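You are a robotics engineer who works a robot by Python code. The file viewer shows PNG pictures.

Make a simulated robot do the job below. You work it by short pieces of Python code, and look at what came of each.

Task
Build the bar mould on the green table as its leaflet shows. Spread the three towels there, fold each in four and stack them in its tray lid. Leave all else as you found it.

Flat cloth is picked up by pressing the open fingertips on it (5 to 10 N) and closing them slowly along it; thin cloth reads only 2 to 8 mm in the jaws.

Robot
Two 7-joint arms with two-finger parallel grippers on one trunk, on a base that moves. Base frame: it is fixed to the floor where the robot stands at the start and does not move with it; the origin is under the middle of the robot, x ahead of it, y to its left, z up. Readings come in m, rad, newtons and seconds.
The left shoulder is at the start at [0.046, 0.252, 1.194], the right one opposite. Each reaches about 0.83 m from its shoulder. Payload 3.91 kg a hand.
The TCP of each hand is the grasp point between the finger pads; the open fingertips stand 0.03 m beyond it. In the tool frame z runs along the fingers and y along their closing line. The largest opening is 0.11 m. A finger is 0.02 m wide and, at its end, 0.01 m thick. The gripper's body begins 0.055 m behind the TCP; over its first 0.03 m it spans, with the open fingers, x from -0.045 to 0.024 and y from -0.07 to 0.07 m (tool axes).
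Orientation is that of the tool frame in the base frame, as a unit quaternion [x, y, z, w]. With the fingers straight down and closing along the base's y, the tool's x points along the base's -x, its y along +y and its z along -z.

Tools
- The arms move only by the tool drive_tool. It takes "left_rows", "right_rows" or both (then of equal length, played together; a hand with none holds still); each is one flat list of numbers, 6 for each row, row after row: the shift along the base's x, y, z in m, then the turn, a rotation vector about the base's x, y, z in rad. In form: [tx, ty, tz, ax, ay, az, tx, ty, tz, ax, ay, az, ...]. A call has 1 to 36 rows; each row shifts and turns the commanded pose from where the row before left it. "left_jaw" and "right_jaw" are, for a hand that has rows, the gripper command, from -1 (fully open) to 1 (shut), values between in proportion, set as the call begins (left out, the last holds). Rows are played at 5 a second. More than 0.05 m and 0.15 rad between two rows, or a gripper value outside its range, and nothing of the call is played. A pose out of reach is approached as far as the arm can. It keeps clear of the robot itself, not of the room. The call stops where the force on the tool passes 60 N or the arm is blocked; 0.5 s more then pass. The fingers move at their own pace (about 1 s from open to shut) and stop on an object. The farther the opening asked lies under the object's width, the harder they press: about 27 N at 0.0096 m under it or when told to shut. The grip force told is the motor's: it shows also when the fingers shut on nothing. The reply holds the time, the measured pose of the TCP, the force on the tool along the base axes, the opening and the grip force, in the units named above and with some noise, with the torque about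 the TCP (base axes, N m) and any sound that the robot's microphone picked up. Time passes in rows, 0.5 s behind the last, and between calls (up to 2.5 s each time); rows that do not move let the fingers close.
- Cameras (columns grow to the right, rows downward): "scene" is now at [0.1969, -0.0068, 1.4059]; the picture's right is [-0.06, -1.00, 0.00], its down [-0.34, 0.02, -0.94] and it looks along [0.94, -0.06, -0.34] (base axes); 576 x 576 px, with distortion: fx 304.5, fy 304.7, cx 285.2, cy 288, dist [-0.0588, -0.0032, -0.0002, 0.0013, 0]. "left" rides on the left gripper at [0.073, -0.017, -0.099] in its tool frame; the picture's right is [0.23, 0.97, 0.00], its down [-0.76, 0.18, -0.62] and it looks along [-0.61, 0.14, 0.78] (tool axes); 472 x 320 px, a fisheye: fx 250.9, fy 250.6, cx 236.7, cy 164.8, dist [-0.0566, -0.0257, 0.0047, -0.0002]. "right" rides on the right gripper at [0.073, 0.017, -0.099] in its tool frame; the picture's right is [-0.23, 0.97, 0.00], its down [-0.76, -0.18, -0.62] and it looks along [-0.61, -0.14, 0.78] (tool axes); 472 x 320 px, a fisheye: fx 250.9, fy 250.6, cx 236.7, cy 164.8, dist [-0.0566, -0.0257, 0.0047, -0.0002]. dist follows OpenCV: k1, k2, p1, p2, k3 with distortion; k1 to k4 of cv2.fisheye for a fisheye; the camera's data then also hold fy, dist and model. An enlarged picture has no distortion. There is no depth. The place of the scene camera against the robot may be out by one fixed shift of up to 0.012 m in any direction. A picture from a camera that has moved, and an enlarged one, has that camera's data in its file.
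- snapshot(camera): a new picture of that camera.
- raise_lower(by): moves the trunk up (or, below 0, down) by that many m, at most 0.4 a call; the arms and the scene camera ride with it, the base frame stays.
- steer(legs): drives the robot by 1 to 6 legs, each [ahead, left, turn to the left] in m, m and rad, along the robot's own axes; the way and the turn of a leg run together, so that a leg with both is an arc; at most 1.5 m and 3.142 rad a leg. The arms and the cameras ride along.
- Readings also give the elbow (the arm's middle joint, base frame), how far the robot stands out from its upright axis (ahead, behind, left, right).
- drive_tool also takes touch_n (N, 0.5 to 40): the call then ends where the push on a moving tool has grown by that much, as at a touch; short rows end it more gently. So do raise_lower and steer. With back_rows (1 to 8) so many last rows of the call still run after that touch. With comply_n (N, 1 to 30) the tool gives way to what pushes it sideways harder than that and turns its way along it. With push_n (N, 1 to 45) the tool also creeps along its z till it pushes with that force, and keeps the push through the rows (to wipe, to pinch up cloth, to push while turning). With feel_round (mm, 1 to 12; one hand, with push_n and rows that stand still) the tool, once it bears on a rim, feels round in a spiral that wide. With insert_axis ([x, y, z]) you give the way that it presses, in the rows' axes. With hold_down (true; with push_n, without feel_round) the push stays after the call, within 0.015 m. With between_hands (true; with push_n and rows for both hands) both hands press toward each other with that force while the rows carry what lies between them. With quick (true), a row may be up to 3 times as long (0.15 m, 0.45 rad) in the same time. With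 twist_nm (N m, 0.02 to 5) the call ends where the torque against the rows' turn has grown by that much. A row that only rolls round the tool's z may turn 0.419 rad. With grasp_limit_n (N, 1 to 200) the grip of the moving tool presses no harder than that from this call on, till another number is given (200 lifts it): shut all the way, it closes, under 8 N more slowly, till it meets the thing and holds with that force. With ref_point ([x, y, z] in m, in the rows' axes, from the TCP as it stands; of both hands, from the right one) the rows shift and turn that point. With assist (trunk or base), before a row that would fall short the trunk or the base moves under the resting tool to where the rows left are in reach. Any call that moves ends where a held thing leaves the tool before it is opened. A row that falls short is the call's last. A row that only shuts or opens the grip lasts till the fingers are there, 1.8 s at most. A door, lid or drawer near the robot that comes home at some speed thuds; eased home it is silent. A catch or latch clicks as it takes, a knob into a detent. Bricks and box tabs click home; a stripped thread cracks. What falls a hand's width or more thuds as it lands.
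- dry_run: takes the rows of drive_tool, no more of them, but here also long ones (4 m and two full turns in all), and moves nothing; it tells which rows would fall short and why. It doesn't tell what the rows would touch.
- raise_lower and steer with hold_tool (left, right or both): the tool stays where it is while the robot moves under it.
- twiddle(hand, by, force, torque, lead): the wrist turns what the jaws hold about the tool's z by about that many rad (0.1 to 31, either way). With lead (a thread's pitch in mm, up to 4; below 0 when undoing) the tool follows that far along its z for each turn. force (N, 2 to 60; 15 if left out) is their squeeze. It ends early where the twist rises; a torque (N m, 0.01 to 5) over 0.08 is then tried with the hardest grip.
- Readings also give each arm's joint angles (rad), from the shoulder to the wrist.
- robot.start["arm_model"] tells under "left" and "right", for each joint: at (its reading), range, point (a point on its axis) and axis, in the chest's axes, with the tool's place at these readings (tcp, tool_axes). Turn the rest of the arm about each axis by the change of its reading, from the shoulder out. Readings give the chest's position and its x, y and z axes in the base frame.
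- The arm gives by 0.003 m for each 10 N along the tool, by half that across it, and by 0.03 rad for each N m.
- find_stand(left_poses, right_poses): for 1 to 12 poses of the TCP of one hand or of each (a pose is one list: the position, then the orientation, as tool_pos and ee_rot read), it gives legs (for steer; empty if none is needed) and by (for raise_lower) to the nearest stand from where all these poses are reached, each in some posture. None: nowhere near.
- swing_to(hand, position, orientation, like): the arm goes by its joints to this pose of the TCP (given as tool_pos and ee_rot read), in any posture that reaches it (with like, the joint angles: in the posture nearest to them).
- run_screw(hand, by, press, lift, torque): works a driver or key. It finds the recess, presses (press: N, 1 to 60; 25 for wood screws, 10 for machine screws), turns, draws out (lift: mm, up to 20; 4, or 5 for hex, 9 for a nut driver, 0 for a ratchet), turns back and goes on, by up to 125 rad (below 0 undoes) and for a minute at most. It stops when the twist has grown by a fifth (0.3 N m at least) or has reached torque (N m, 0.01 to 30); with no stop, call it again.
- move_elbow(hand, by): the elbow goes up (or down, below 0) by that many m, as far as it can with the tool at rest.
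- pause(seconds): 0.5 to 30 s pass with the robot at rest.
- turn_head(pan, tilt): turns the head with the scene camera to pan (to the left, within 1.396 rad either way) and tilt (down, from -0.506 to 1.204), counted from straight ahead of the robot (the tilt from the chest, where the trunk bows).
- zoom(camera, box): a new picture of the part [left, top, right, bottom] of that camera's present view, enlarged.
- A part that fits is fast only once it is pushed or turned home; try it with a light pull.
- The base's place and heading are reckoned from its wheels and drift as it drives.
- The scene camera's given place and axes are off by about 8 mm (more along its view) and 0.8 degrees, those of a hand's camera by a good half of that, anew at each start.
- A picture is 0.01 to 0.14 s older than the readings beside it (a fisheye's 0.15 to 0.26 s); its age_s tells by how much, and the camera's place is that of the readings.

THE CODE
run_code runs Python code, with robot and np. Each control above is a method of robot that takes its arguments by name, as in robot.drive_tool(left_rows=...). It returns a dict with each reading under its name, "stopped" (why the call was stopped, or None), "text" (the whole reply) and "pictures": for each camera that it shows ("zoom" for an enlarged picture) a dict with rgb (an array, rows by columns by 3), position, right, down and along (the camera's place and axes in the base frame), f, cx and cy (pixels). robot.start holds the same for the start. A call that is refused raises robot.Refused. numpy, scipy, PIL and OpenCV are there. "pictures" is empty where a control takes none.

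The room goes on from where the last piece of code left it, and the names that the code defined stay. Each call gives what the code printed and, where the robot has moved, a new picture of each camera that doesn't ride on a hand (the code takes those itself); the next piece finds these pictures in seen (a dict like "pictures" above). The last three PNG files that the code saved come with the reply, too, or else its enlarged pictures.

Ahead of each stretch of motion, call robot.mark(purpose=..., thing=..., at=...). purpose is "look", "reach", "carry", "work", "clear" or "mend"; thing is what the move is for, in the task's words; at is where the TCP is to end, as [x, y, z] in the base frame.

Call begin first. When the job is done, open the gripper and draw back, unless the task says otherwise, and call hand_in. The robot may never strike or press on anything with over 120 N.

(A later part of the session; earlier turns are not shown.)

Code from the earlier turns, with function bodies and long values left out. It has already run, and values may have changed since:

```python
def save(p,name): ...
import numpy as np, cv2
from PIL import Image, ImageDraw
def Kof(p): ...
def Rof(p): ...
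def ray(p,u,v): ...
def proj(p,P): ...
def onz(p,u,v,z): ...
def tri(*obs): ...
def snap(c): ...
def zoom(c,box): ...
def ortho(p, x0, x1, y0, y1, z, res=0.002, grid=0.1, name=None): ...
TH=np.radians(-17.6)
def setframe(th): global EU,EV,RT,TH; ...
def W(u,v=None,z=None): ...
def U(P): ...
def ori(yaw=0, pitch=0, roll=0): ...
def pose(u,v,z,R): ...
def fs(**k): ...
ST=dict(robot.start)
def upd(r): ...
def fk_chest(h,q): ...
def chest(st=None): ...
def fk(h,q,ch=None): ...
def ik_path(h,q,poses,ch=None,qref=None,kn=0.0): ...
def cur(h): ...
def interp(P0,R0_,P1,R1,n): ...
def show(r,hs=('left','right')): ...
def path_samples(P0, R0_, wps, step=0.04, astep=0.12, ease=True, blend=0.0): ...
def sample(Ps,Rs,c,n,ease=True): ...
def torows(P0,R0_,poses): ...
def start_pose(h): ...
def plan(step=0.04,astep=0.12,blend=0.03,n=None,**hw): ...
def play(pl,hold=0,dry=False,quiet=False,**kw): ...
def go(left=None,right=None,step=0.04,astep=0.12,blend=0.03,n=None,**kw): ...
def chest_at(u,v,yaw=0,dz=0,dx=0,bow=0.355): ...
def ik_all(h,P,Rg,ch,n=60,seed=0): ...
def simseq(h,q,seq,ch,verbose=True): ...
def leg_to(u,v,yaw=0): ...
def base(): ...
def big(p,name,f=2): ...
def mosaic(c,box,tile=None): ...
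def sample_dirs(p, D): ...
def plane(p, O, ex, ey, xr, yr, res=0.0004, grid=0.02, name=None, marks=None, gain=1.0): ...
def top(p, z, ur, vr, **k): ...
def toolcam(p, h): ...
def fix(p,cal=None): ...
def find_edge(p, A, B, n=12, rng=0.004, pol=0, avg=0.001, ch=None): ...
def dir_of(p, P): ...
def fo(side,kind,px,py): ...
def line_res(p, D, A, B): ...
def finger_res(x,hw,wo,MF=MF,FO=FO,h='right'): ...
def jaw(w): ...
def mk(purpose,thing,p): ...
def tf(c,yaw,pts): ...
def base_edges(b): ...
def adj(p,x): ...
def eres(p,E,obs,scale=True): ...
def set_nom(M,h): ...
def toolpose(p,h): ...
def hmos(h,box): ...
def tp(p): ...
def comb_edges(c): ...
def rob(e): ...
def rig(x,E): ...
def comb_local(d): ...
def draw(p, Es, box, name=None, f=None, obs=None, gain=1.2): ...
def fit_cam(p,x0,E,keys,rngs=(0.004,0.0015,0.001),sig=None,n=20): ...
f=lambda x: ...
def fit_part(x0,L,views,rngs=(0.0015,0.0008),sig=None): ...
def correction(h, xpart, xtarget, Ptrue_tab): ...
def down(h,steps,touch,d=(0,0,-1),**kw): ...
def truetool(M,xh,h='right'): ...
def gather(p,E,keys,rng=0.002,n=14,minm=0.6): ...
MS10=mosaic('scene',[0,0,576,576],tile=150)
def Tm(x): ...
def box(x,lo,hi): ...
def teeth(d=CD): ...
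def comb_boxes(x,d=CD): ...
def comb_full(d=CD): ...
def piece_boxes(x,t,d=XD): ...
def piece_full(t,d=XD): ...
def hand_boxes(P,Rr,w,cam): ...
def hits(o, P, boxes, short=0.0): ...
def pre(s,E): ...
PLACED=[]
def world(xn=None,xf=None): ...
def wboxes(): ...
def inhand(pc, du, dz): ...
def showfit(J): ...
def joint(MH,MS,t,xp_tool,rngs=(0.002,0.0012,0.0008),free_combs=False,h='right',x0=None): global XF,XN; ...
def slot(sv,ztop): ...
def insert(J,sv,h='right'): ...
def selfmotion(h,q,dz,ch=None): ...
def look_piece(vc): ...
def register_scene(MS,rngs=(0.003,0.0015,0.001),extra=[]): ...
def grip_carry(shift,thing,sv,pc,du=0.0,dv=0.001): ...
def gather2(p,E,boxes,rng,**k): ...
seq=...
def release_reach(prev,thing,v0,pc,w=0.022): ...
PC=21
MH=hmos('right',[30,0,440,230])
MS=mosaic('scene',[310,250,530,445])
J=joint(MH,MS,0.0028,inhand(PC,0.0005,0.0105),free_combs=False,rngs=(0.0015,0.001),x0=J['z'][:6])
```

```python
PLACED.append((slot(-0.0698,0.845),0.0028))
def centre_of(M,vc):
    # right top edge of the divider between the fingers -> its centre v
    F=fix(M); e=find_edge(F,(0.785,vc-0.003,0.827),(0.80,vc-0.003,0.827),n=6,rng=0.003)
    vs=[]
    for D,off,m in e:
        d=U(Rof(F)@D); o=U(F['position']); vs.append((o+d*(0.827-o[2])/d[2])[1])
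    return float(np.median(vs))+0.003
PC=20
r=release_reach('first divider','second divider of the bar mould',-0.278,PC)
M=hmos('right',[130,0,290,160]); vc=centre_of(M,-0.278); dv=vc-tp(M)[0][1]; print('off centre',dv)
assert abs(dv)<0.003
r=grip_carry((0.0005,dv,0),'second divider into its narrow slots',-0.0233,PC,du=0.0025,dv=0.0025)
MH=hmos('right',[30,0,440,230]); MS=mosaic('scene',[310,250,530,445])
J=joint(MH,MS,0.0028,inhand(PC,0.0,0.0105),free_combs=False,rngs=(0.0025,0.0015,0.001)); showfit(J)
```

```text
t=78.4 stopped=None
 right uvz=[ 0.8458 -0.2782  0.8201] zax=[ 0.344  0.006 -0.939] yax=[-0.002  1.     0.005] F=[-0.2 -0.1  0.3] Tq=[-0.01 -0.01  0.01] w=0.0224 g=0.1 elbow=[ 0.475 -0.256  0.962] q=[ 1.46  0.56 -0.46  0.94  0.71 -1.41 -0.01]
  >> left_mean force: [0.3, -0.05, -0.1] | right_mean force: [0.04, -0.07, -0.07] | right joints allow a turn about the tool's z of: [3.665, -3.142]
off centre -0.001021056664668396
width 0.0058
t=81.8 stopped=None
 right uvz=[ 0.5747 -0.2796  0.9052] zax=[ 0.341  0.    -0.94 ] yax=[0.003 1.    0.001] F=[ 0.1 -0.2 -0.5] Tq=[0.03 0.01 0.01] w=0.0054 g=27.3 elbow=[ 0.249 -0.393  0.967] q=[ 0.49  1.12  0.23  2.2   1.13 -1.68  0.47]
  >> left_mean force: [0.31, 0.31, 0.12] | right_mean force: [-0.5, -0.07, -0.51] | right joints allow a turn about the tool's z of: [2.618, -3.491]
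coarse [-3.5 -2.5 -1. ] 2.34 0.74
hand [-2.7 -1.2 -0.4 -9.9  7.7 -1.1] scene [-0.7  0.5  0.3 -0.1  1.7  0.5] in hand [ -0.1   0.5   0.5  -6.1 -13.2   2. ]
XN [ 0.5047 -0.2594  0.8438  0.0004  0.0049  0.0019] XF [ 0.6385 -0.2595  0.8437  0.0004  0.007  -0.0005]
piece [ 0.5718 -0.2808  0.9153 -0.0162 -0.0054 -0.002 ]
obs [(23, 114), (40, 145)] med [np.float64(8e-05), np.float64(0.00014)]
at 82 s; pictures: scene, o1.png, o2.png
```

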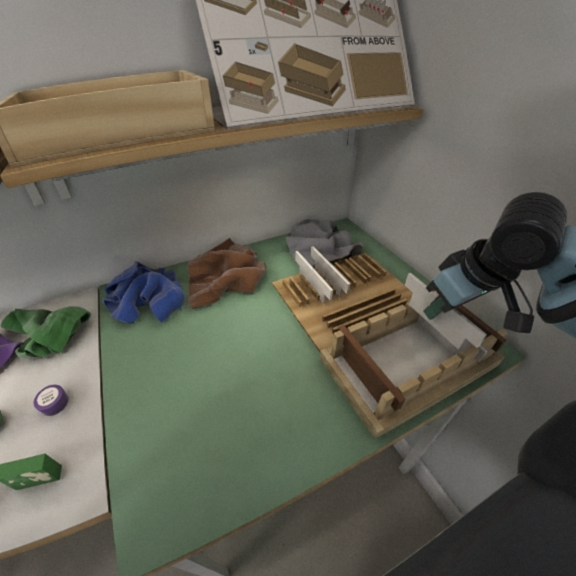

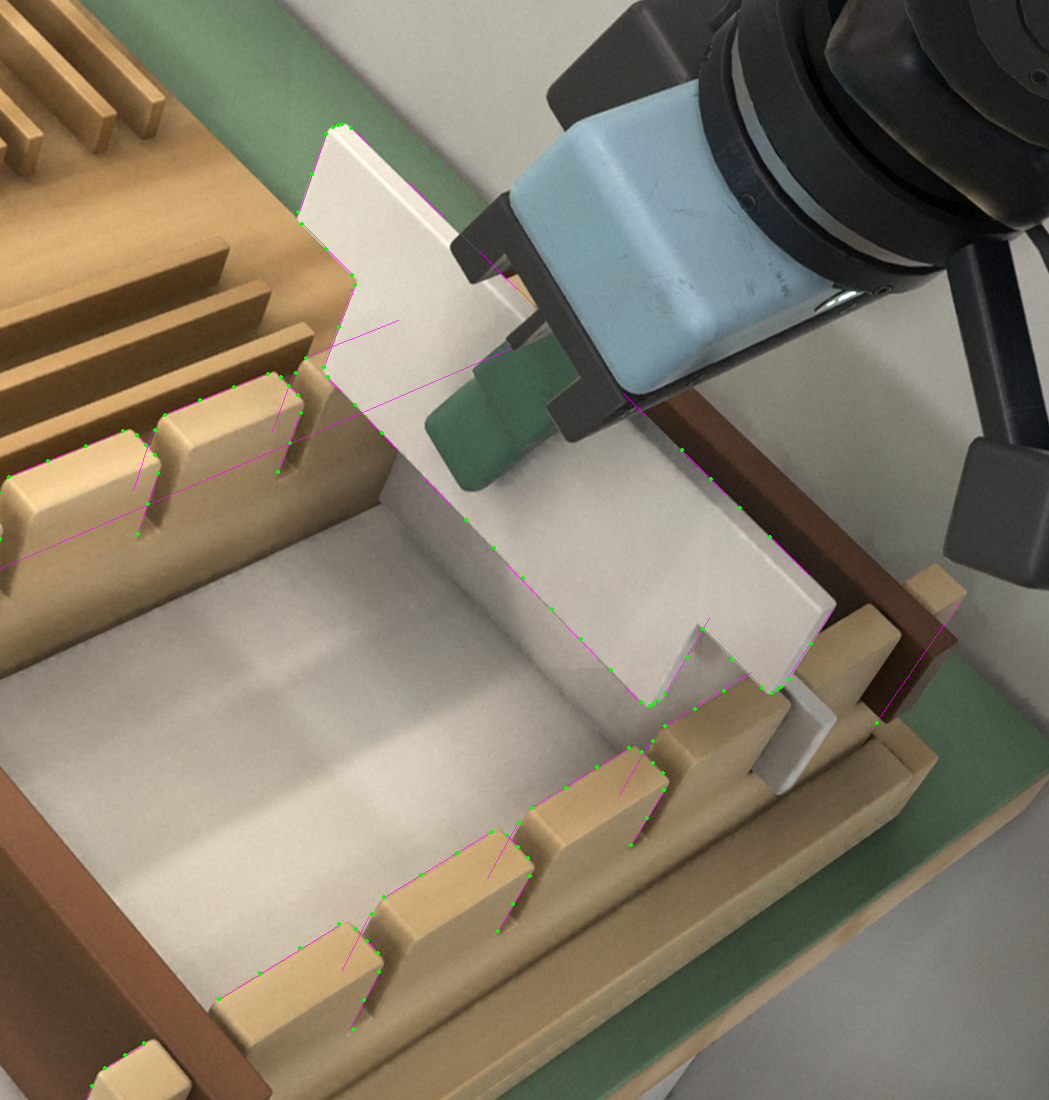

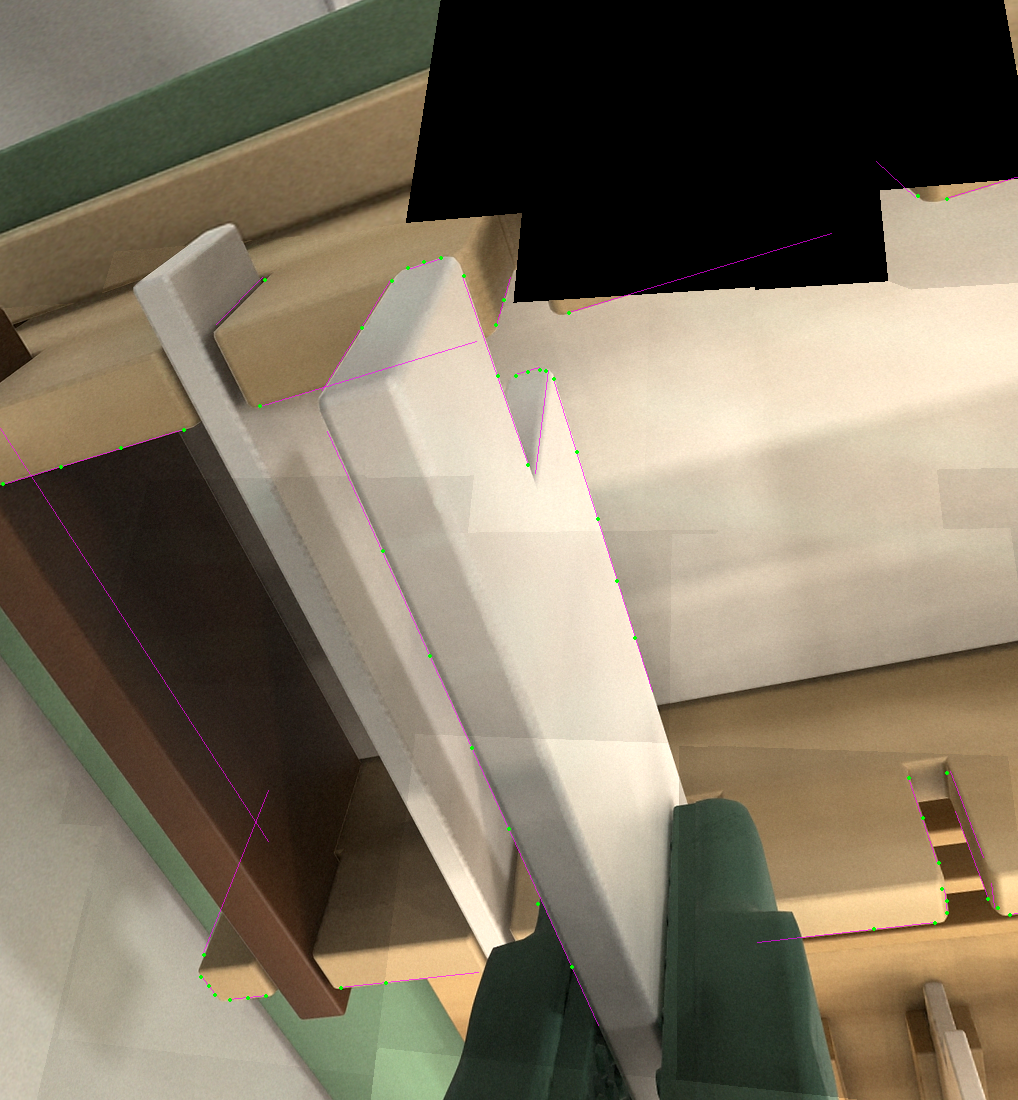

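```python
r=insert(J,-0.0233)
save(zoom('scene',[360,250,520,410]),'z1.png'); print(ST['stands out'])
def circle_minv(P,Rg,h='right'):
    q=ik_path(h,ST[h+'_joint angles'],interp(*cur(h),W(P),Rg,10))[-1][0]; out=[]
    for dz in np.arange(-0.02,0.2,0.03): out.append(U(fk(h,selfmotion(h,q,dz))[2][3])[1:].round(3))
    return np.array(out)
print(circle_minv((0.574,-0.233,0.905),ori(0,18)).T); print(circle_minv((0.574,-0.186,0.905),ori(0,18)).T)
```

```text
target [ 0.5716 -0.2828  0.9075  0.      0.     -0.0013]
corr mm [-0.2 -1.8 -7.8] mrad [16.2  5.4  0.7]
t=86.5 stopped=stopped in row 17 (right hand): the force on the tool changed by as much as was asked; the commanded pose now lies on the row's line, as far along as the tool got
 right uvz=[ 0.5743 -0.2806  0.8362] zax=[ 0.339  0.012 -0.941] yax=[0.    1.    0.013] F=[-0.4  0.6  0.2] Tq=[-0.03 -0.08  0.05] w=0.0054 g=27.0 elbow=[ 0.227 -0.379  0.938] q=[ 0.36  1.03  0.18  2.15  0.99 -1.54  0.4 ]
  >> right joints allow a turn about the tool's z of: [2.967, -5.76] | stopped in row 17 (right hand): the force on the tool changed by as much as was asked; the commanded pose now lies on the row's line, as far along as the tool got
piece top now 0.8464
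[0.44, 0.3, 0.63, 0.62]
[[-0.373 -0.389 -0.402 -0.412 -0.418 -0.421 -0.421 -0.42 ]
 [ 0.938  0.966  0.996  1.026  1.056  1.085  1.115  1.133]]
[[-0.35  -0.37  -0.386 -0.398 -0.407 -0.412 -0.414 -0.413]
 [ 0.917  0.945  0.975  1.005  1.035  1.064  1.094  1.124]]
at 87 s; pictures: scene, z1.png
```

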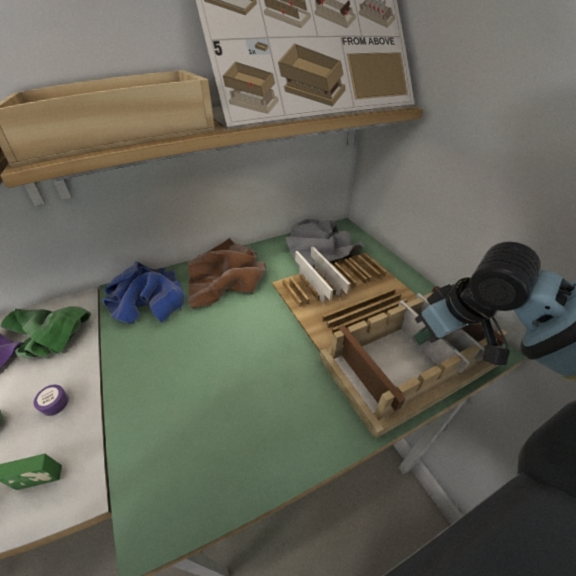

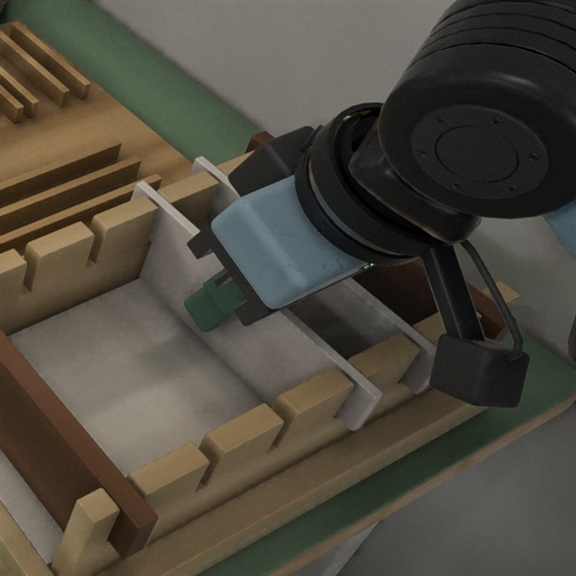

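```python
PLACED.append((slot(-0.0233,0.845),0.0028))
PC=19; v0=-0.2325
P,Rr=cur('right'); p=U(P); mk('clear','second divider',(p[0],p[1],0.89))
go(right=[(P,Rr)],n=1,right_jaw=jaw(0.022),quiet=True)
r=upd(robot.move_elbow(hand='right',by=-0.035)); show(r,['right'])
mk('reach','third divider of the bar mould',(0.846,v0,0.820))
r=go(right=[(W(p[0],p[1],0.892),Rr),(W(0.834,v0,0.885),ori(0,PC)),(W(0.846,v0,0.820),ori(0,PC))],step=0.04,blend=0.014,hold=2)
M=hmos('right',[130,0,290,160]); vc=centre_of(M,v0); dv=vc-tp(M)[0][1]; print('off centre',dv)
assert abs(dv)<0.003
r=grip_carry((0.0005,dv,0),'third divider into its narrow slots',0.0233,PC,du=0.0025,dv=0.002)
MH=hmos('right',[30,0,440,230]); MS=mosaic('scene',[310,250,530,445])
J=joint(MH,MS,0.0028,inhand(PC,0.0,0.0105),free_combs=False,rngs=(0.0025,0.0015,0.001)); showfit(J)
```

```text
t=88.1 stopped=None
 right uvz=[ 0.5741 -0.2815  0.8363] zax=[ 0.335  0.015 -0.942] yax=[-0.     1.     0.016] F=[-0.2 -0.4  0. ] Tq=[ 0.04 -0.02  0.02] w=0.0224 g=0.0 elbow=[ 0.231 -0.362  0.911] q=[ 0.4   0.93  0.22  2.15  0.95 -1.64  0.34]
t=90.9 stopped=None
 right uvz=[ 0.8467 -0.232   0.8199] zax=[ 0.326 -0.001 -0.946] yax=[-0.002  1.    -0.002] F=[-0.4 -0.1  0. ] Tq=[ 0.   -0.04  0.  ] w=0.0224 g=0.4 elbow=[ 0.48  -0.24   0.954] q=[ 1.45  0.5  -0.49  1.01  0.67 -1.46  0.09]
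  >> left_mean force: [-0.07, -0.06, 0.28] | right_mean force: [-0.31, -0.05, -0.16] | right joints allow a turn about the tool's z of: [3.665, -3.316]
off centre -0.0028693061656697716
width 0.0054
t=94.5 stopped=None
 right uvz=[ 0.5741 -0.2343  0.9047] zax=[ 0.325  0.002 -0.946] yax=[0.002 1.    0.003] F=[-0.2 -0.2 -0.8] Tq=[ 0.01 -0.03  0.01] w=0.0054 g=26.7 elbow=[ 0.271 -0.397  0.982] q=[ 0.66  1.17 -0.02  2.28  1.13 -1.67  0.65]
  >> left_mean force: [-0.04, 0.11, 0.26] | right_mean force: [-0.33, -0.04, -0.39] | right joints allow a turn about the tool's z of: [2.443, -3.665]
coarse [-3.5 -3.  -0.5] 2.6 0.83
hand [ -2.6  -1.4  -0.6 -10.3   8.6  -1.1] scene [-0.7  0.4  0.2  0.4  1.5  0. ] in hand [ -0.8   0.4   0.8  -5.4 -20.6  -0.3]
XN [ 0.5047 -0.2594  0.8438  0.0002  0.0046  0.0018] XF [ 0.6385 -0.2597  0.8437  0.0004  0.0073 -0.0005]
piece [ 0.5703 -0.2356  0.9151 -0.0145 -0.0124 -0.005 ]
obs [(24, 108), (27, 109)] med [np.float64(7e-05), np.float64(0.00013)]
at 94 s; pictures: scene, o1.png, o2.png
```

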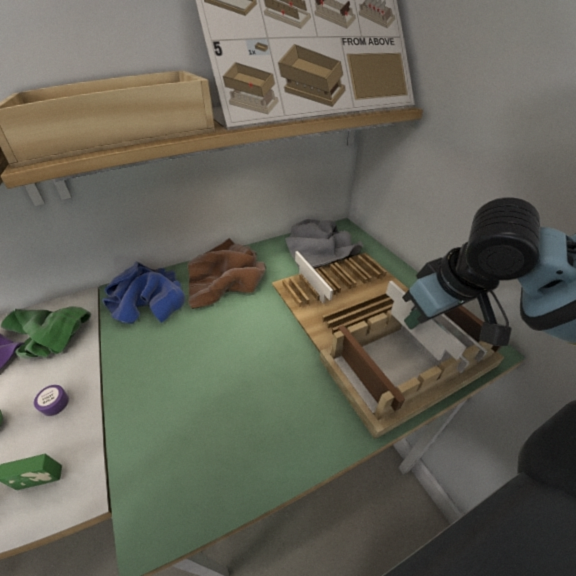

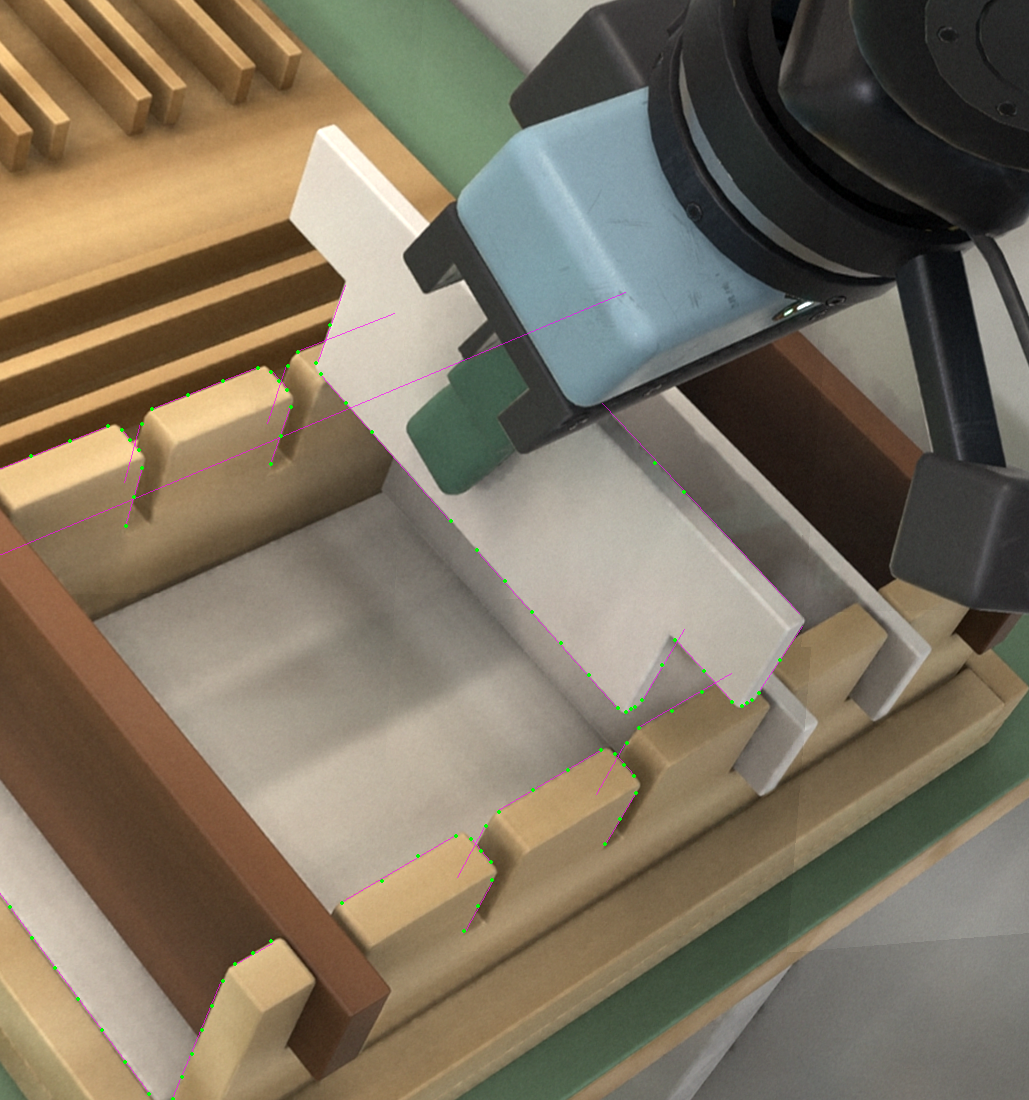

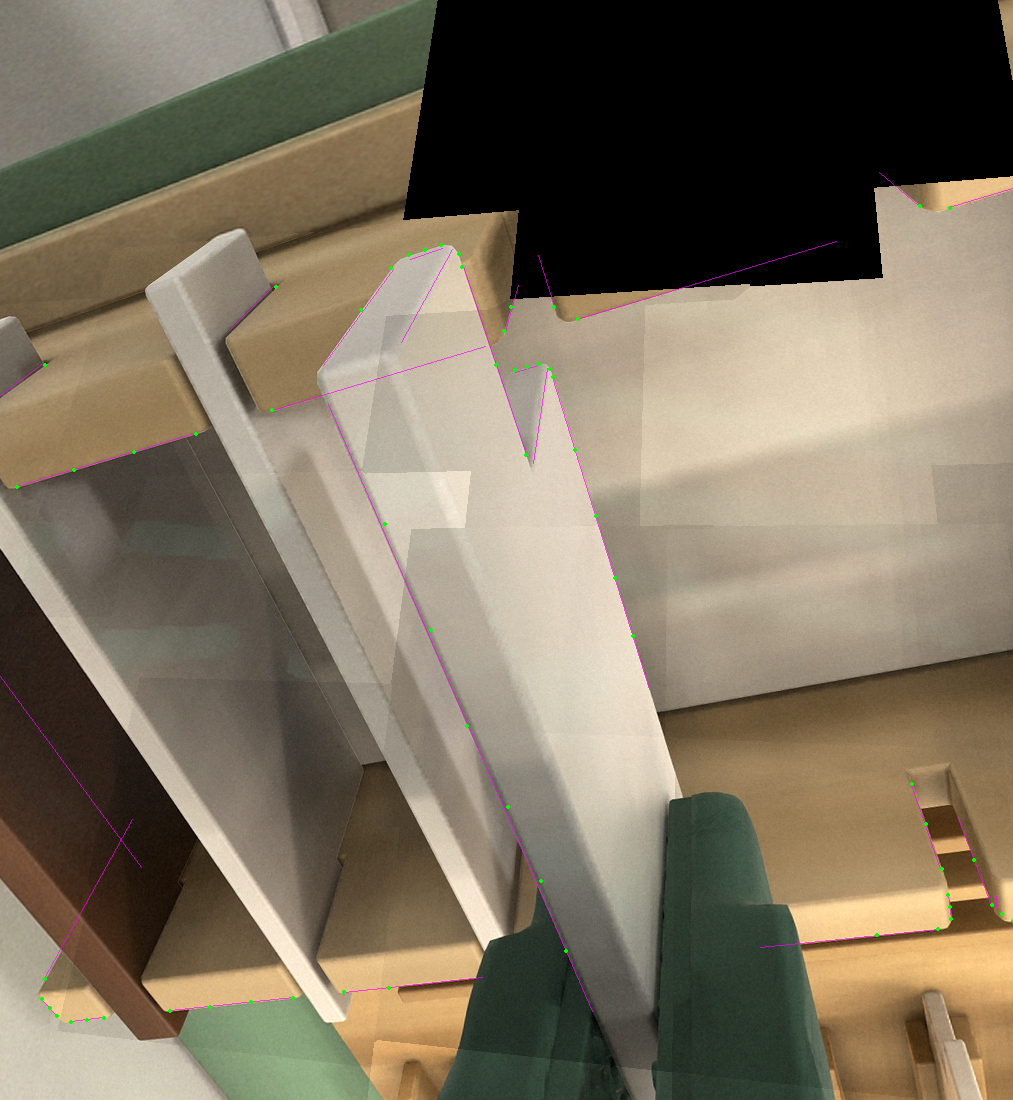

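```python
r=insert(J,0.0233)
assert cur('right')[0][2]<0.839
save(zoom('scene',[340,260,500,420]),'z1.png')
PLACED.append((slot(0.0233,0.845),0.0028))
PC=20; v0=-0.1885
r=release_reach('third divider','fourth divider of the bar mould',v0,PC)
M=hmos('right',[130,0,290,160]); vc=centre_of(M,v0); dv=vc-tp(M)[0][1]; print('off centre',dv)
assert abs(dv)<0.003
r=grip_carry((0.0005,dv,0),'fourth divider into its narrow slots',0.0698,PC,du=0.003,dv=0.002); print(ST['stands out'])
MH=hmos('right',[30,0,440,230]); MS=mosaic('scene',[310,250,530,445])
J=joint(MH,MS,0.0028,inhand(PC,0.0,0.0105),free_combs=False,rngs=(0.0025,0.0015,0.001)); showfit(J)
```

```text
target [ 0.5716 -0.2362  0.9075  0.      0.     -0.0022]
corr mm [ 1.2 -0.4 -7.6] mrad [14.5 12.4  2.8]
t=98.9 stopped=stopped in row 17 (right hand): the force on the tool changed by as much as was asked; the commanded pose now lies on the row's line, as far along as the tool got
 right uvz=[ 0.5756 -0.2342  0.8364] zax=[ 0.315  0.014 -0.949] yax=[0.004 1.    0.016] F=[-0.3  0.3  0.4] Tq=[-0.01 -0.04  0.04] w=0.0054 g=27.3 elbow=[ 0.253 -0.388  0.958] q=[ 0.52  1.11 -0.06  2.22  0.99 -1.53  0.6 ]
  >> right joints allow a turn about the tool's z of: [2.793, -3.665] | stopped in row 17 (right hand): the force on the tool changed by as much as was asked; the commanded pose now lies on the row's line, as far along as the tool got
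piece top now 0.8468
t=102.3 stopped=None
 right uvz=[ 0.8463 -0.188   0.8201] zax=[ 0.339 -0.001 -0.941] yax=[-0.003  1.    -0.002] F=[-0.4  0.3 -0.2] Tq=[-0.04 -0.04 -0.01] w=0.0224 g=0.0 elbow=[ 0.48  -0.238  0.954] q=[ 1.46  0.5  -0.61  1.1   0.72 -1.45  0.22]
  >> left_mean force: [-0.08, -0.15, 0.24] | right_mean force: [-0.13, 0.06, -0.3] | right joints allow a turn about the tool's z of: [3.665, -3.316]
off centre -0.0006664010855509384
width 0.0054
t=106.3 stopped=None
 right uvz=[ 0.5748 -0.1871  0.9048] zax=[ 0.345  0.002 -0.939] yax=[-0.001  1.     0.001] F=[-0.3 -0.3 -0.7] Tq=[ 0.04 -0.05  0.02] w=0.0054 g=26.3 elbow=[ 0.3   -0.388  0.977] q=[ 0.86  1.13 -0.26  2.35  1.08 -1.71  0.8 ]
  >> left_mean force: [0.19, 0.11, 0.05] | right_mean force: [-0.45, 0.13, -0.61] | right joints allow a turn about the tool's z of: [2.269, -3.84]
[0.44, 0.3, 0.63, 0.63]
coarse [-3.  -3.  -3.5] 2.57 0.78
hand [-2.3 -1.8 -0.6 -9.9 10.9 -2.2] scene [-0.6  0.3  0.1  0.7  1.3 -0.3] in hand [ -0.9   0.   -0.9  -2.6 -24.8  -0.7]
XN [ 0.5049 -0.2594  0.8438  0.0002  0.0044  0.0018] XF [ 0.6386 -0.2597  0.8437  0.0005  0.0075 -0.0006]
piece [ 0.5709 -0.1893  0.9131 -0.0124 -0.0176 -0.0035]
obs [(24, 118), (20, 79)] med [np.float64(7e-05), np.float64(0.00012)]
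at 106 s; pictures: scene, z1.png, o1.png, o2.png
```

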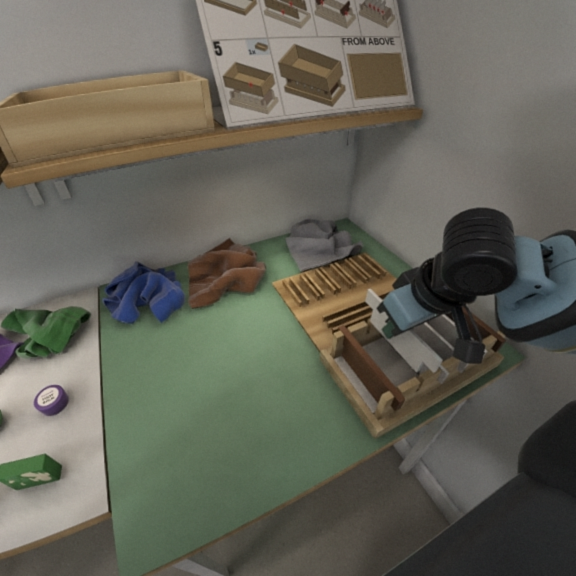

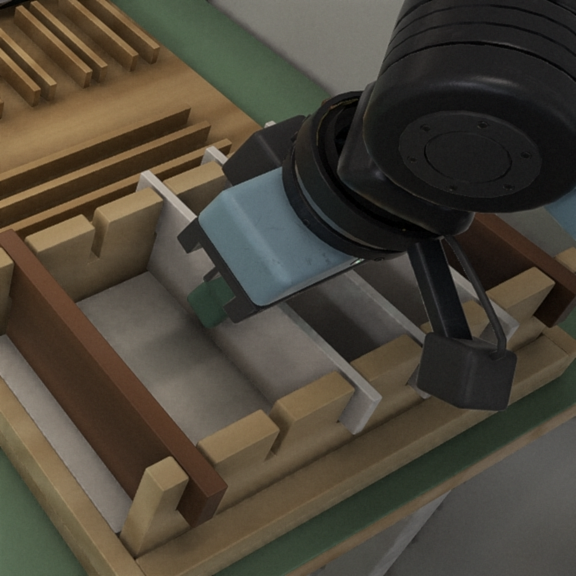

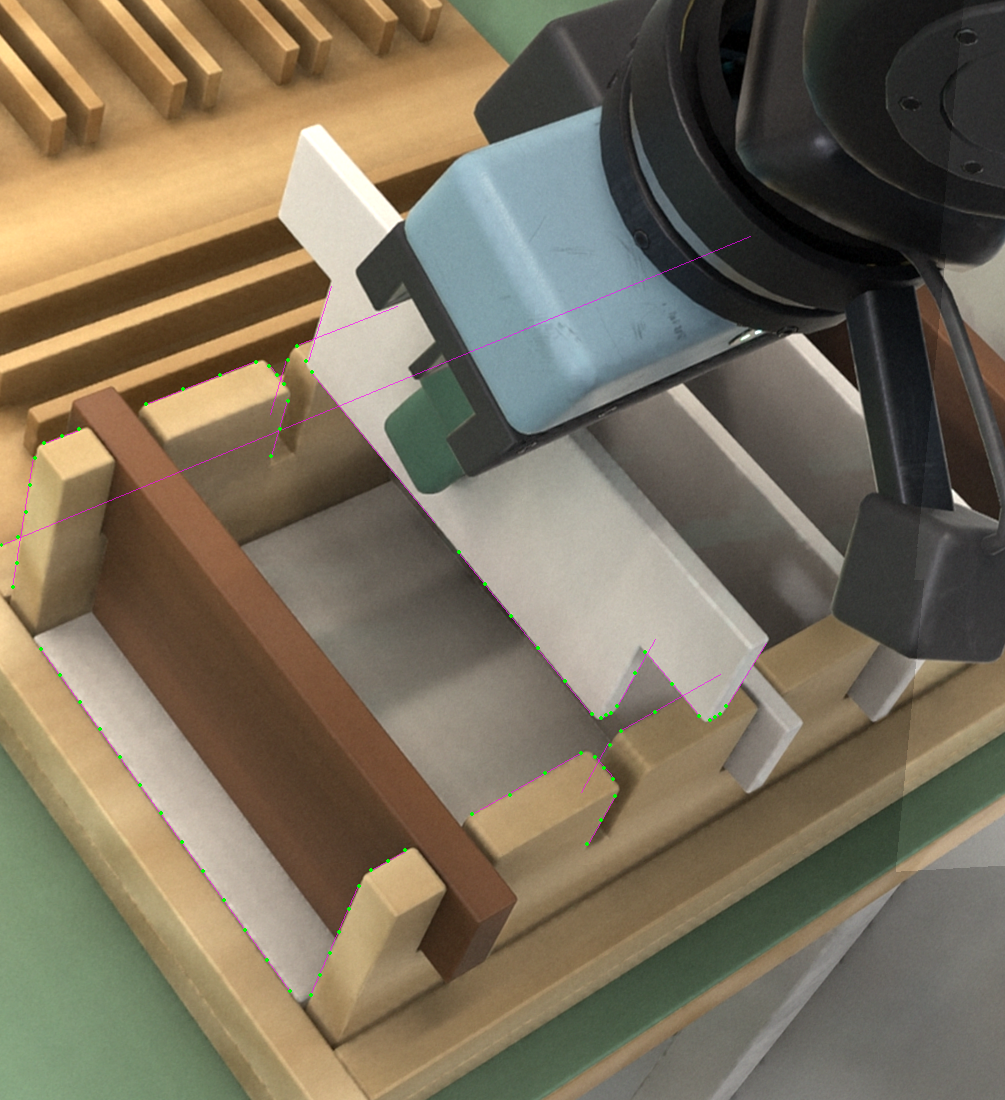

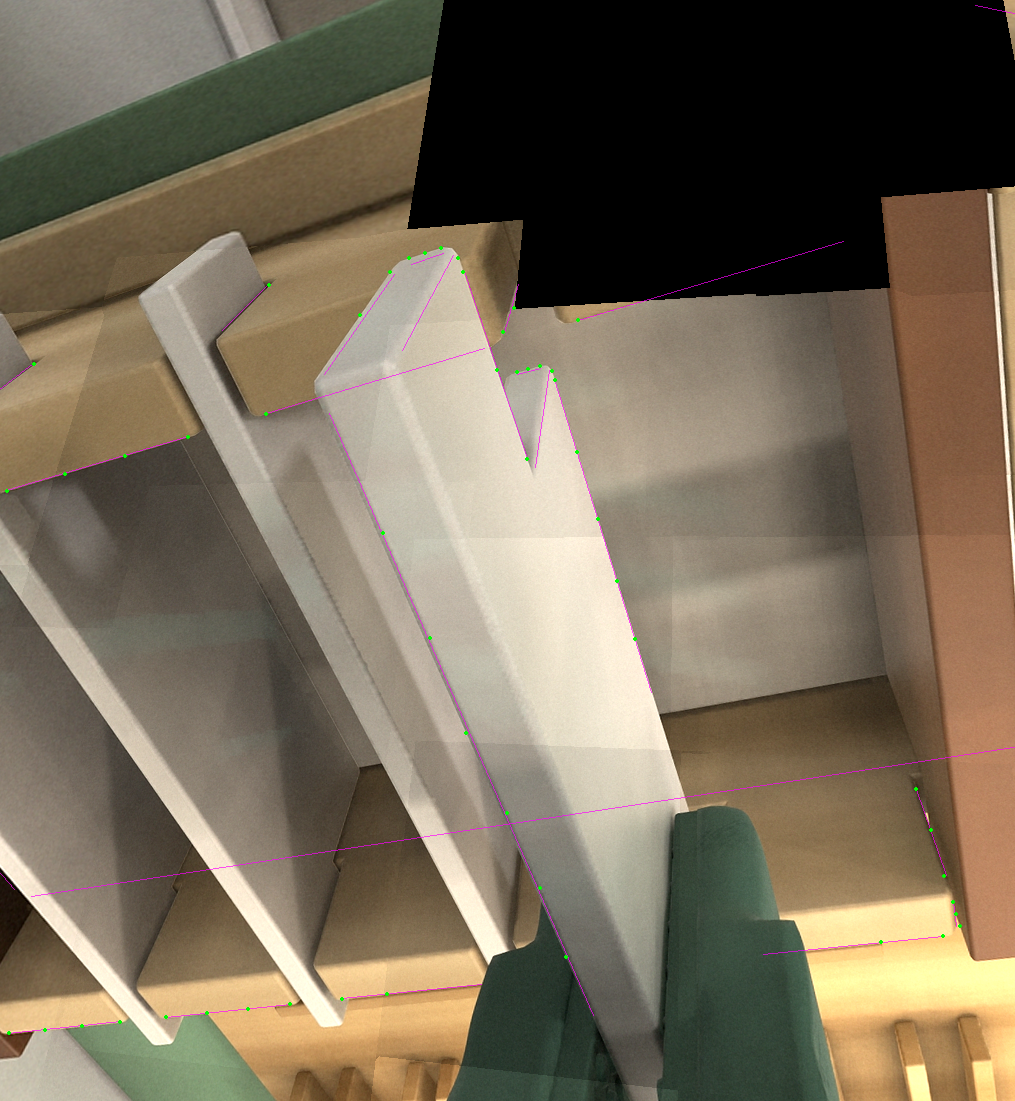

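```python
J['xp'][4]=-0.009; J['xp'][0]=0.5714; J['xp'][2]=0.9145
r=insert(J,0.0698)
PLACED.append((slot(0.0698,0.845),0.0028))
save(zoom('scene',[320,270,480,430]),'z1.png')
MT=mosaic('scene',[0,50,260,230])
save(zoom('scene',[0,20,240,260]),'z2.png')
```

```text
target [ 0.5717 -0.1898  0.9075  0.      0.     -0.0021]
corr mm [ 0.2 -0.3 -7. ] mrad [12.4  9.   1.4]
t=111.0 stopped=stopped in row 17 (right hand): the force on the tool changed by as much as was asked; the commanded pose now lies on the row's line, as far along as the tool got
 right uvz=[ 0.5741 -0.188   0.837 ] zax=[ 0.335  0.015 -0.942] yax=[-0.     1.     0.016] F=[0.2 0.2 0.9] Tq=[0.01 0.03 0.03] w=0.0054 g=27.4 elbow=[ 0.277 -0.385  0.959] q=[ 0.69  1.11 -0.3   2.3   0.93 -1.54  0.77]
  >> right joints allow a turn about the tool's z of: [2.618, -3.84] | stopped in row 17 (right hand): the force on the tool changed by as much as was asked; the commanded pose now lies on the row's line, as far along as the tool got
piece top now 0.8469
at 111 s; pictures: scene, z1.png, z2.png
```

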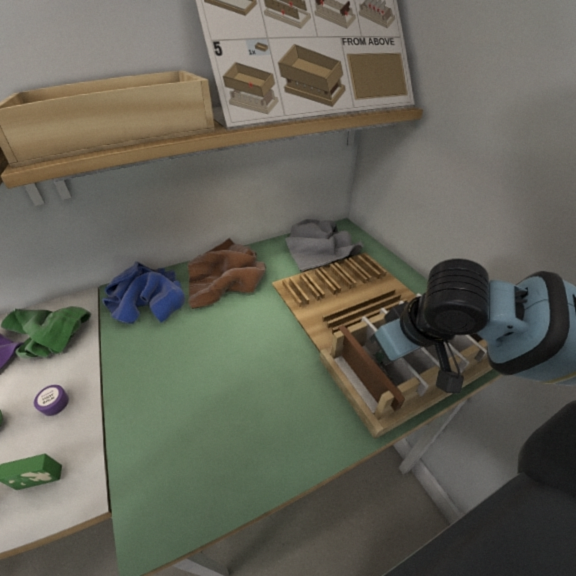

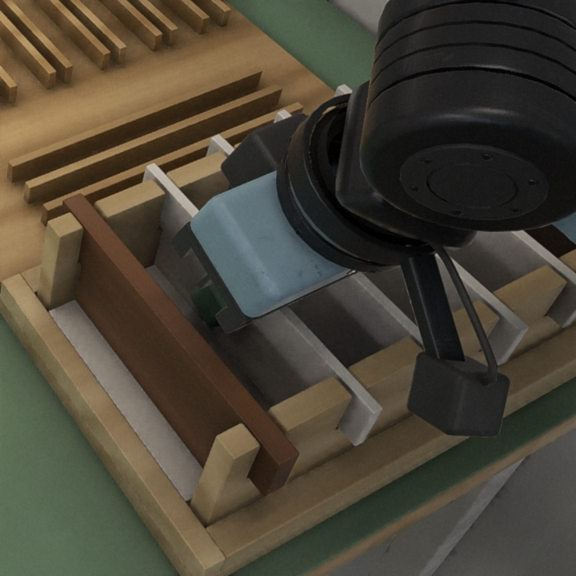

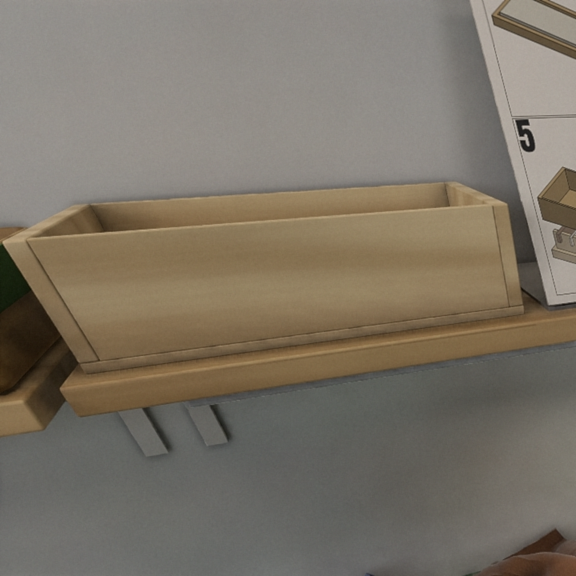

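```python
CS_UP=np.array([8.8522,5.4608,0.1992,-5.4701,-6.4163,9.0307])/1000
A=fix(MS10,CS_UP); Bv=fix(MT)
print(U(A['position']),U(Bv['position']))
a=plane(A,[0.93,0,0],[0,1,0],[0,0,1],(0.40,-0.12),(1.30,1.02),res=0.0005,grid=0.02)
b=plane(Bv,[0.93,0,0],[0,1,0],[0,0,1],(0.40,-0.12),(1.30,1.02),res=0.0005,grid=0.02)
Image.fromarray(np.vstack([np.array(a),np.array(b)])).save('o1.png')
```

```text
[0.3215 0.1101 1.3606] [0.3649 0.1079 1.2674]
at 111 s; pictures: o1.png
```

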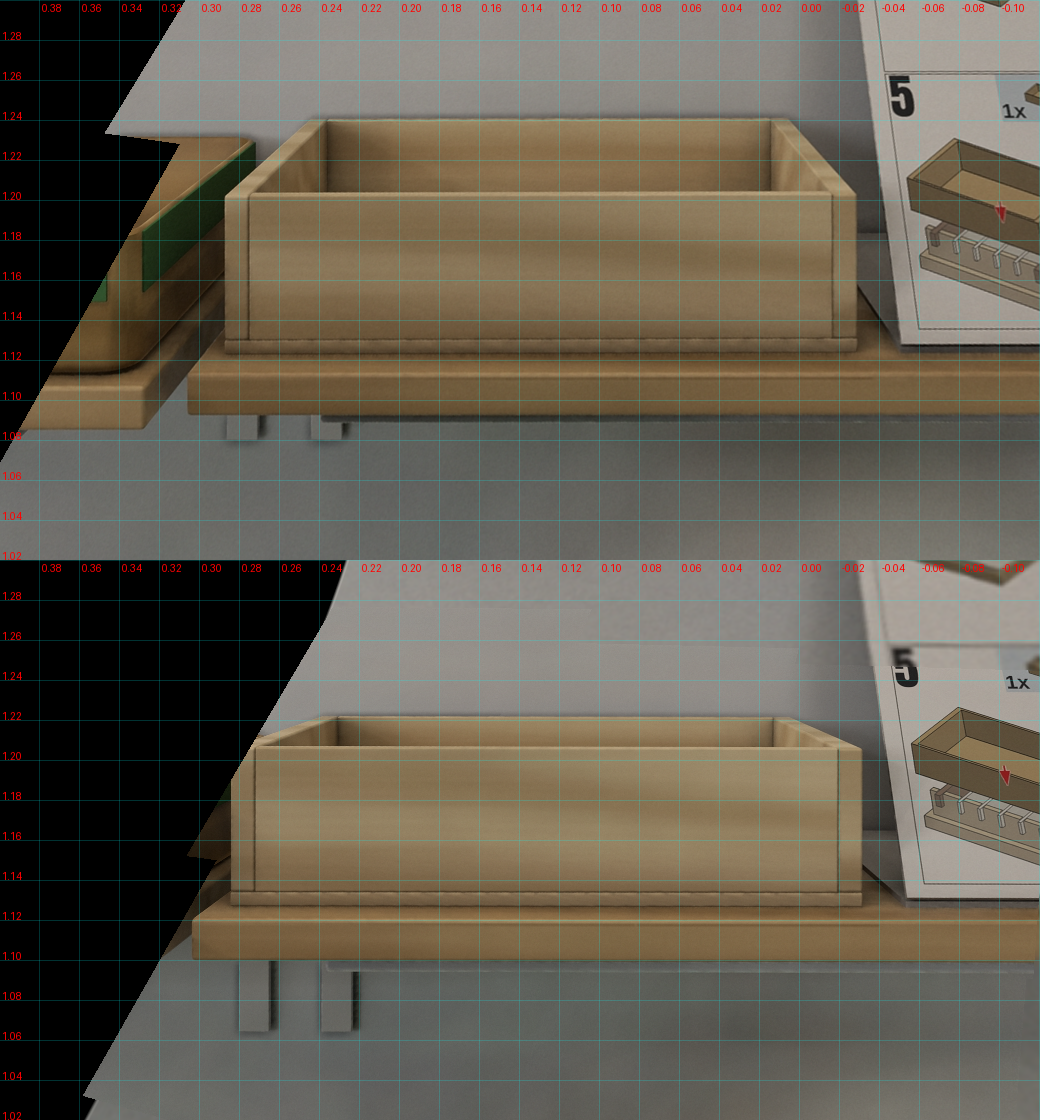

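```python
def fs(**k):
    r=robot.find_stand(**k); t=r['text'].replace('\n',' | ')
    try:
        x,y,hd=ST['robot x, y, heading']
        for a,l,th in r['legs']:
            x+=a*np.cos(hd)-l*np.sin(hd); y+=a*np.sin(hd)+l*np.cos(hd); hd+=th
        t+='  -> uv %s yaw %.0f'%(U([x,y,0])[:2].round(3),np.degrees(hd-TH))
    except Exception as e: pass
    print(t)
for yaw,pc in ((-90,0),(90,0),(-90,-20),(90,20)):
    print(yaw,pc); fs(right_poses=[pose(0.925,0.128,1.177,ori(yaw,pc)),pose(0.925,0.128,1.25,ori(yaw,pc))])
    fs(right_poses=[pose(0.925,0.128,1.177,ori(yaw,pc)),pose(0.488,-0.259,0.90,ori(yaw,pc))])
for u in (0.80,0.85,0.9,0.95):
    print(u); fs(left_poses=[pose(u,0.41,0.85,ori())]); fs(right_poses=[pose(u,-0.09,0.85,ori())])
```

```text
-90 0
legs: [[0.075, -0.075, 0.0], [0.0, 0.0, 1.047]] | by: 0.1  -> uv [0.227 0.084] yaw 60
legs: [[0.075, -0.075, 0.0], [0.0, 0.0, 1.047]] | by: 0.1  -> uv [0.227 0.084] yaw 60
90 0
legs: [[0.075, -0.075, 0.0], [0.0, 0.0, 1.047]] | by: 0.1  -> uv [0.227 0.084] yaw 60
legs: [[0.075, -0.075, 0.0], [0.0, 0.0, 1.047]] | by: 0.1  -> uv [0.227 0.084] yaw 60
-90 -20
legs: [[0.075, -0.075, 0.0], [0.0, 0.0, 1.047]] | by: 0.1  -> uv [0.227 0.084] yaw 60
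legs: [[0.075, -0.075, 0.0], [0.0, 0.0, 1.047]] | by: 0.0  -> uv [0.227 0.084] yaw 60
90 20
legs: [[0.075, -0.075, 0.0], [0.0, 0.0, 1.047]] | by: 0.1  -> uv [0.227 0.084] yaw 60
legs: [[0.075, -0.075, 0.0], [0.0, 0.0, 1.047]] | by: 0.0  -> uv [0.227 0.084] yaw 60
0.8
legs: [[0.075, -0.075, 0.0]] | by: 0.0  -> uv [0.227 0.084] yaw -0
legs: [[0.075, -0.075, 0.0]] | by: 0.0  -> uv [0.227 0.084] yaw -0
0.85
legs: [[0.075, -0.075, 0.0], [0.0, 0.0, -0.262]] | by: 0.0  -> uv [0.227 0.084] yaw -15
legs: [[0.075, -0.075, 0.0], [0.0, 0.0, 0.262]] | by: 0.0  -> uv [0.227 0.084] yaw 15
0.9
legs: [[0.075, -0.075, 0.0], [0.0, 0.0, -0.524]] | by: 0.0  -> uv [0.227 0.084] yaw -30
legs: [[0.075, -0.075, 0.0], [0.0, 0.0, 0.524]] | by: 0.0  -> uv [0.227 0.084] yaw 30
0.95
legs: [[0.15, -0.15, 0.0], [0.0, 0.0, -0.524]] | by: 0.0  -> uv [0.302 0.009] yaw -30
legs: [[0.15, -0.15, 0.0], [0.0, 0.0, 0.262]] | by: -0.1  -> uv [0.302 0.009] yaw 15
at 111 s; pictures: scene
```

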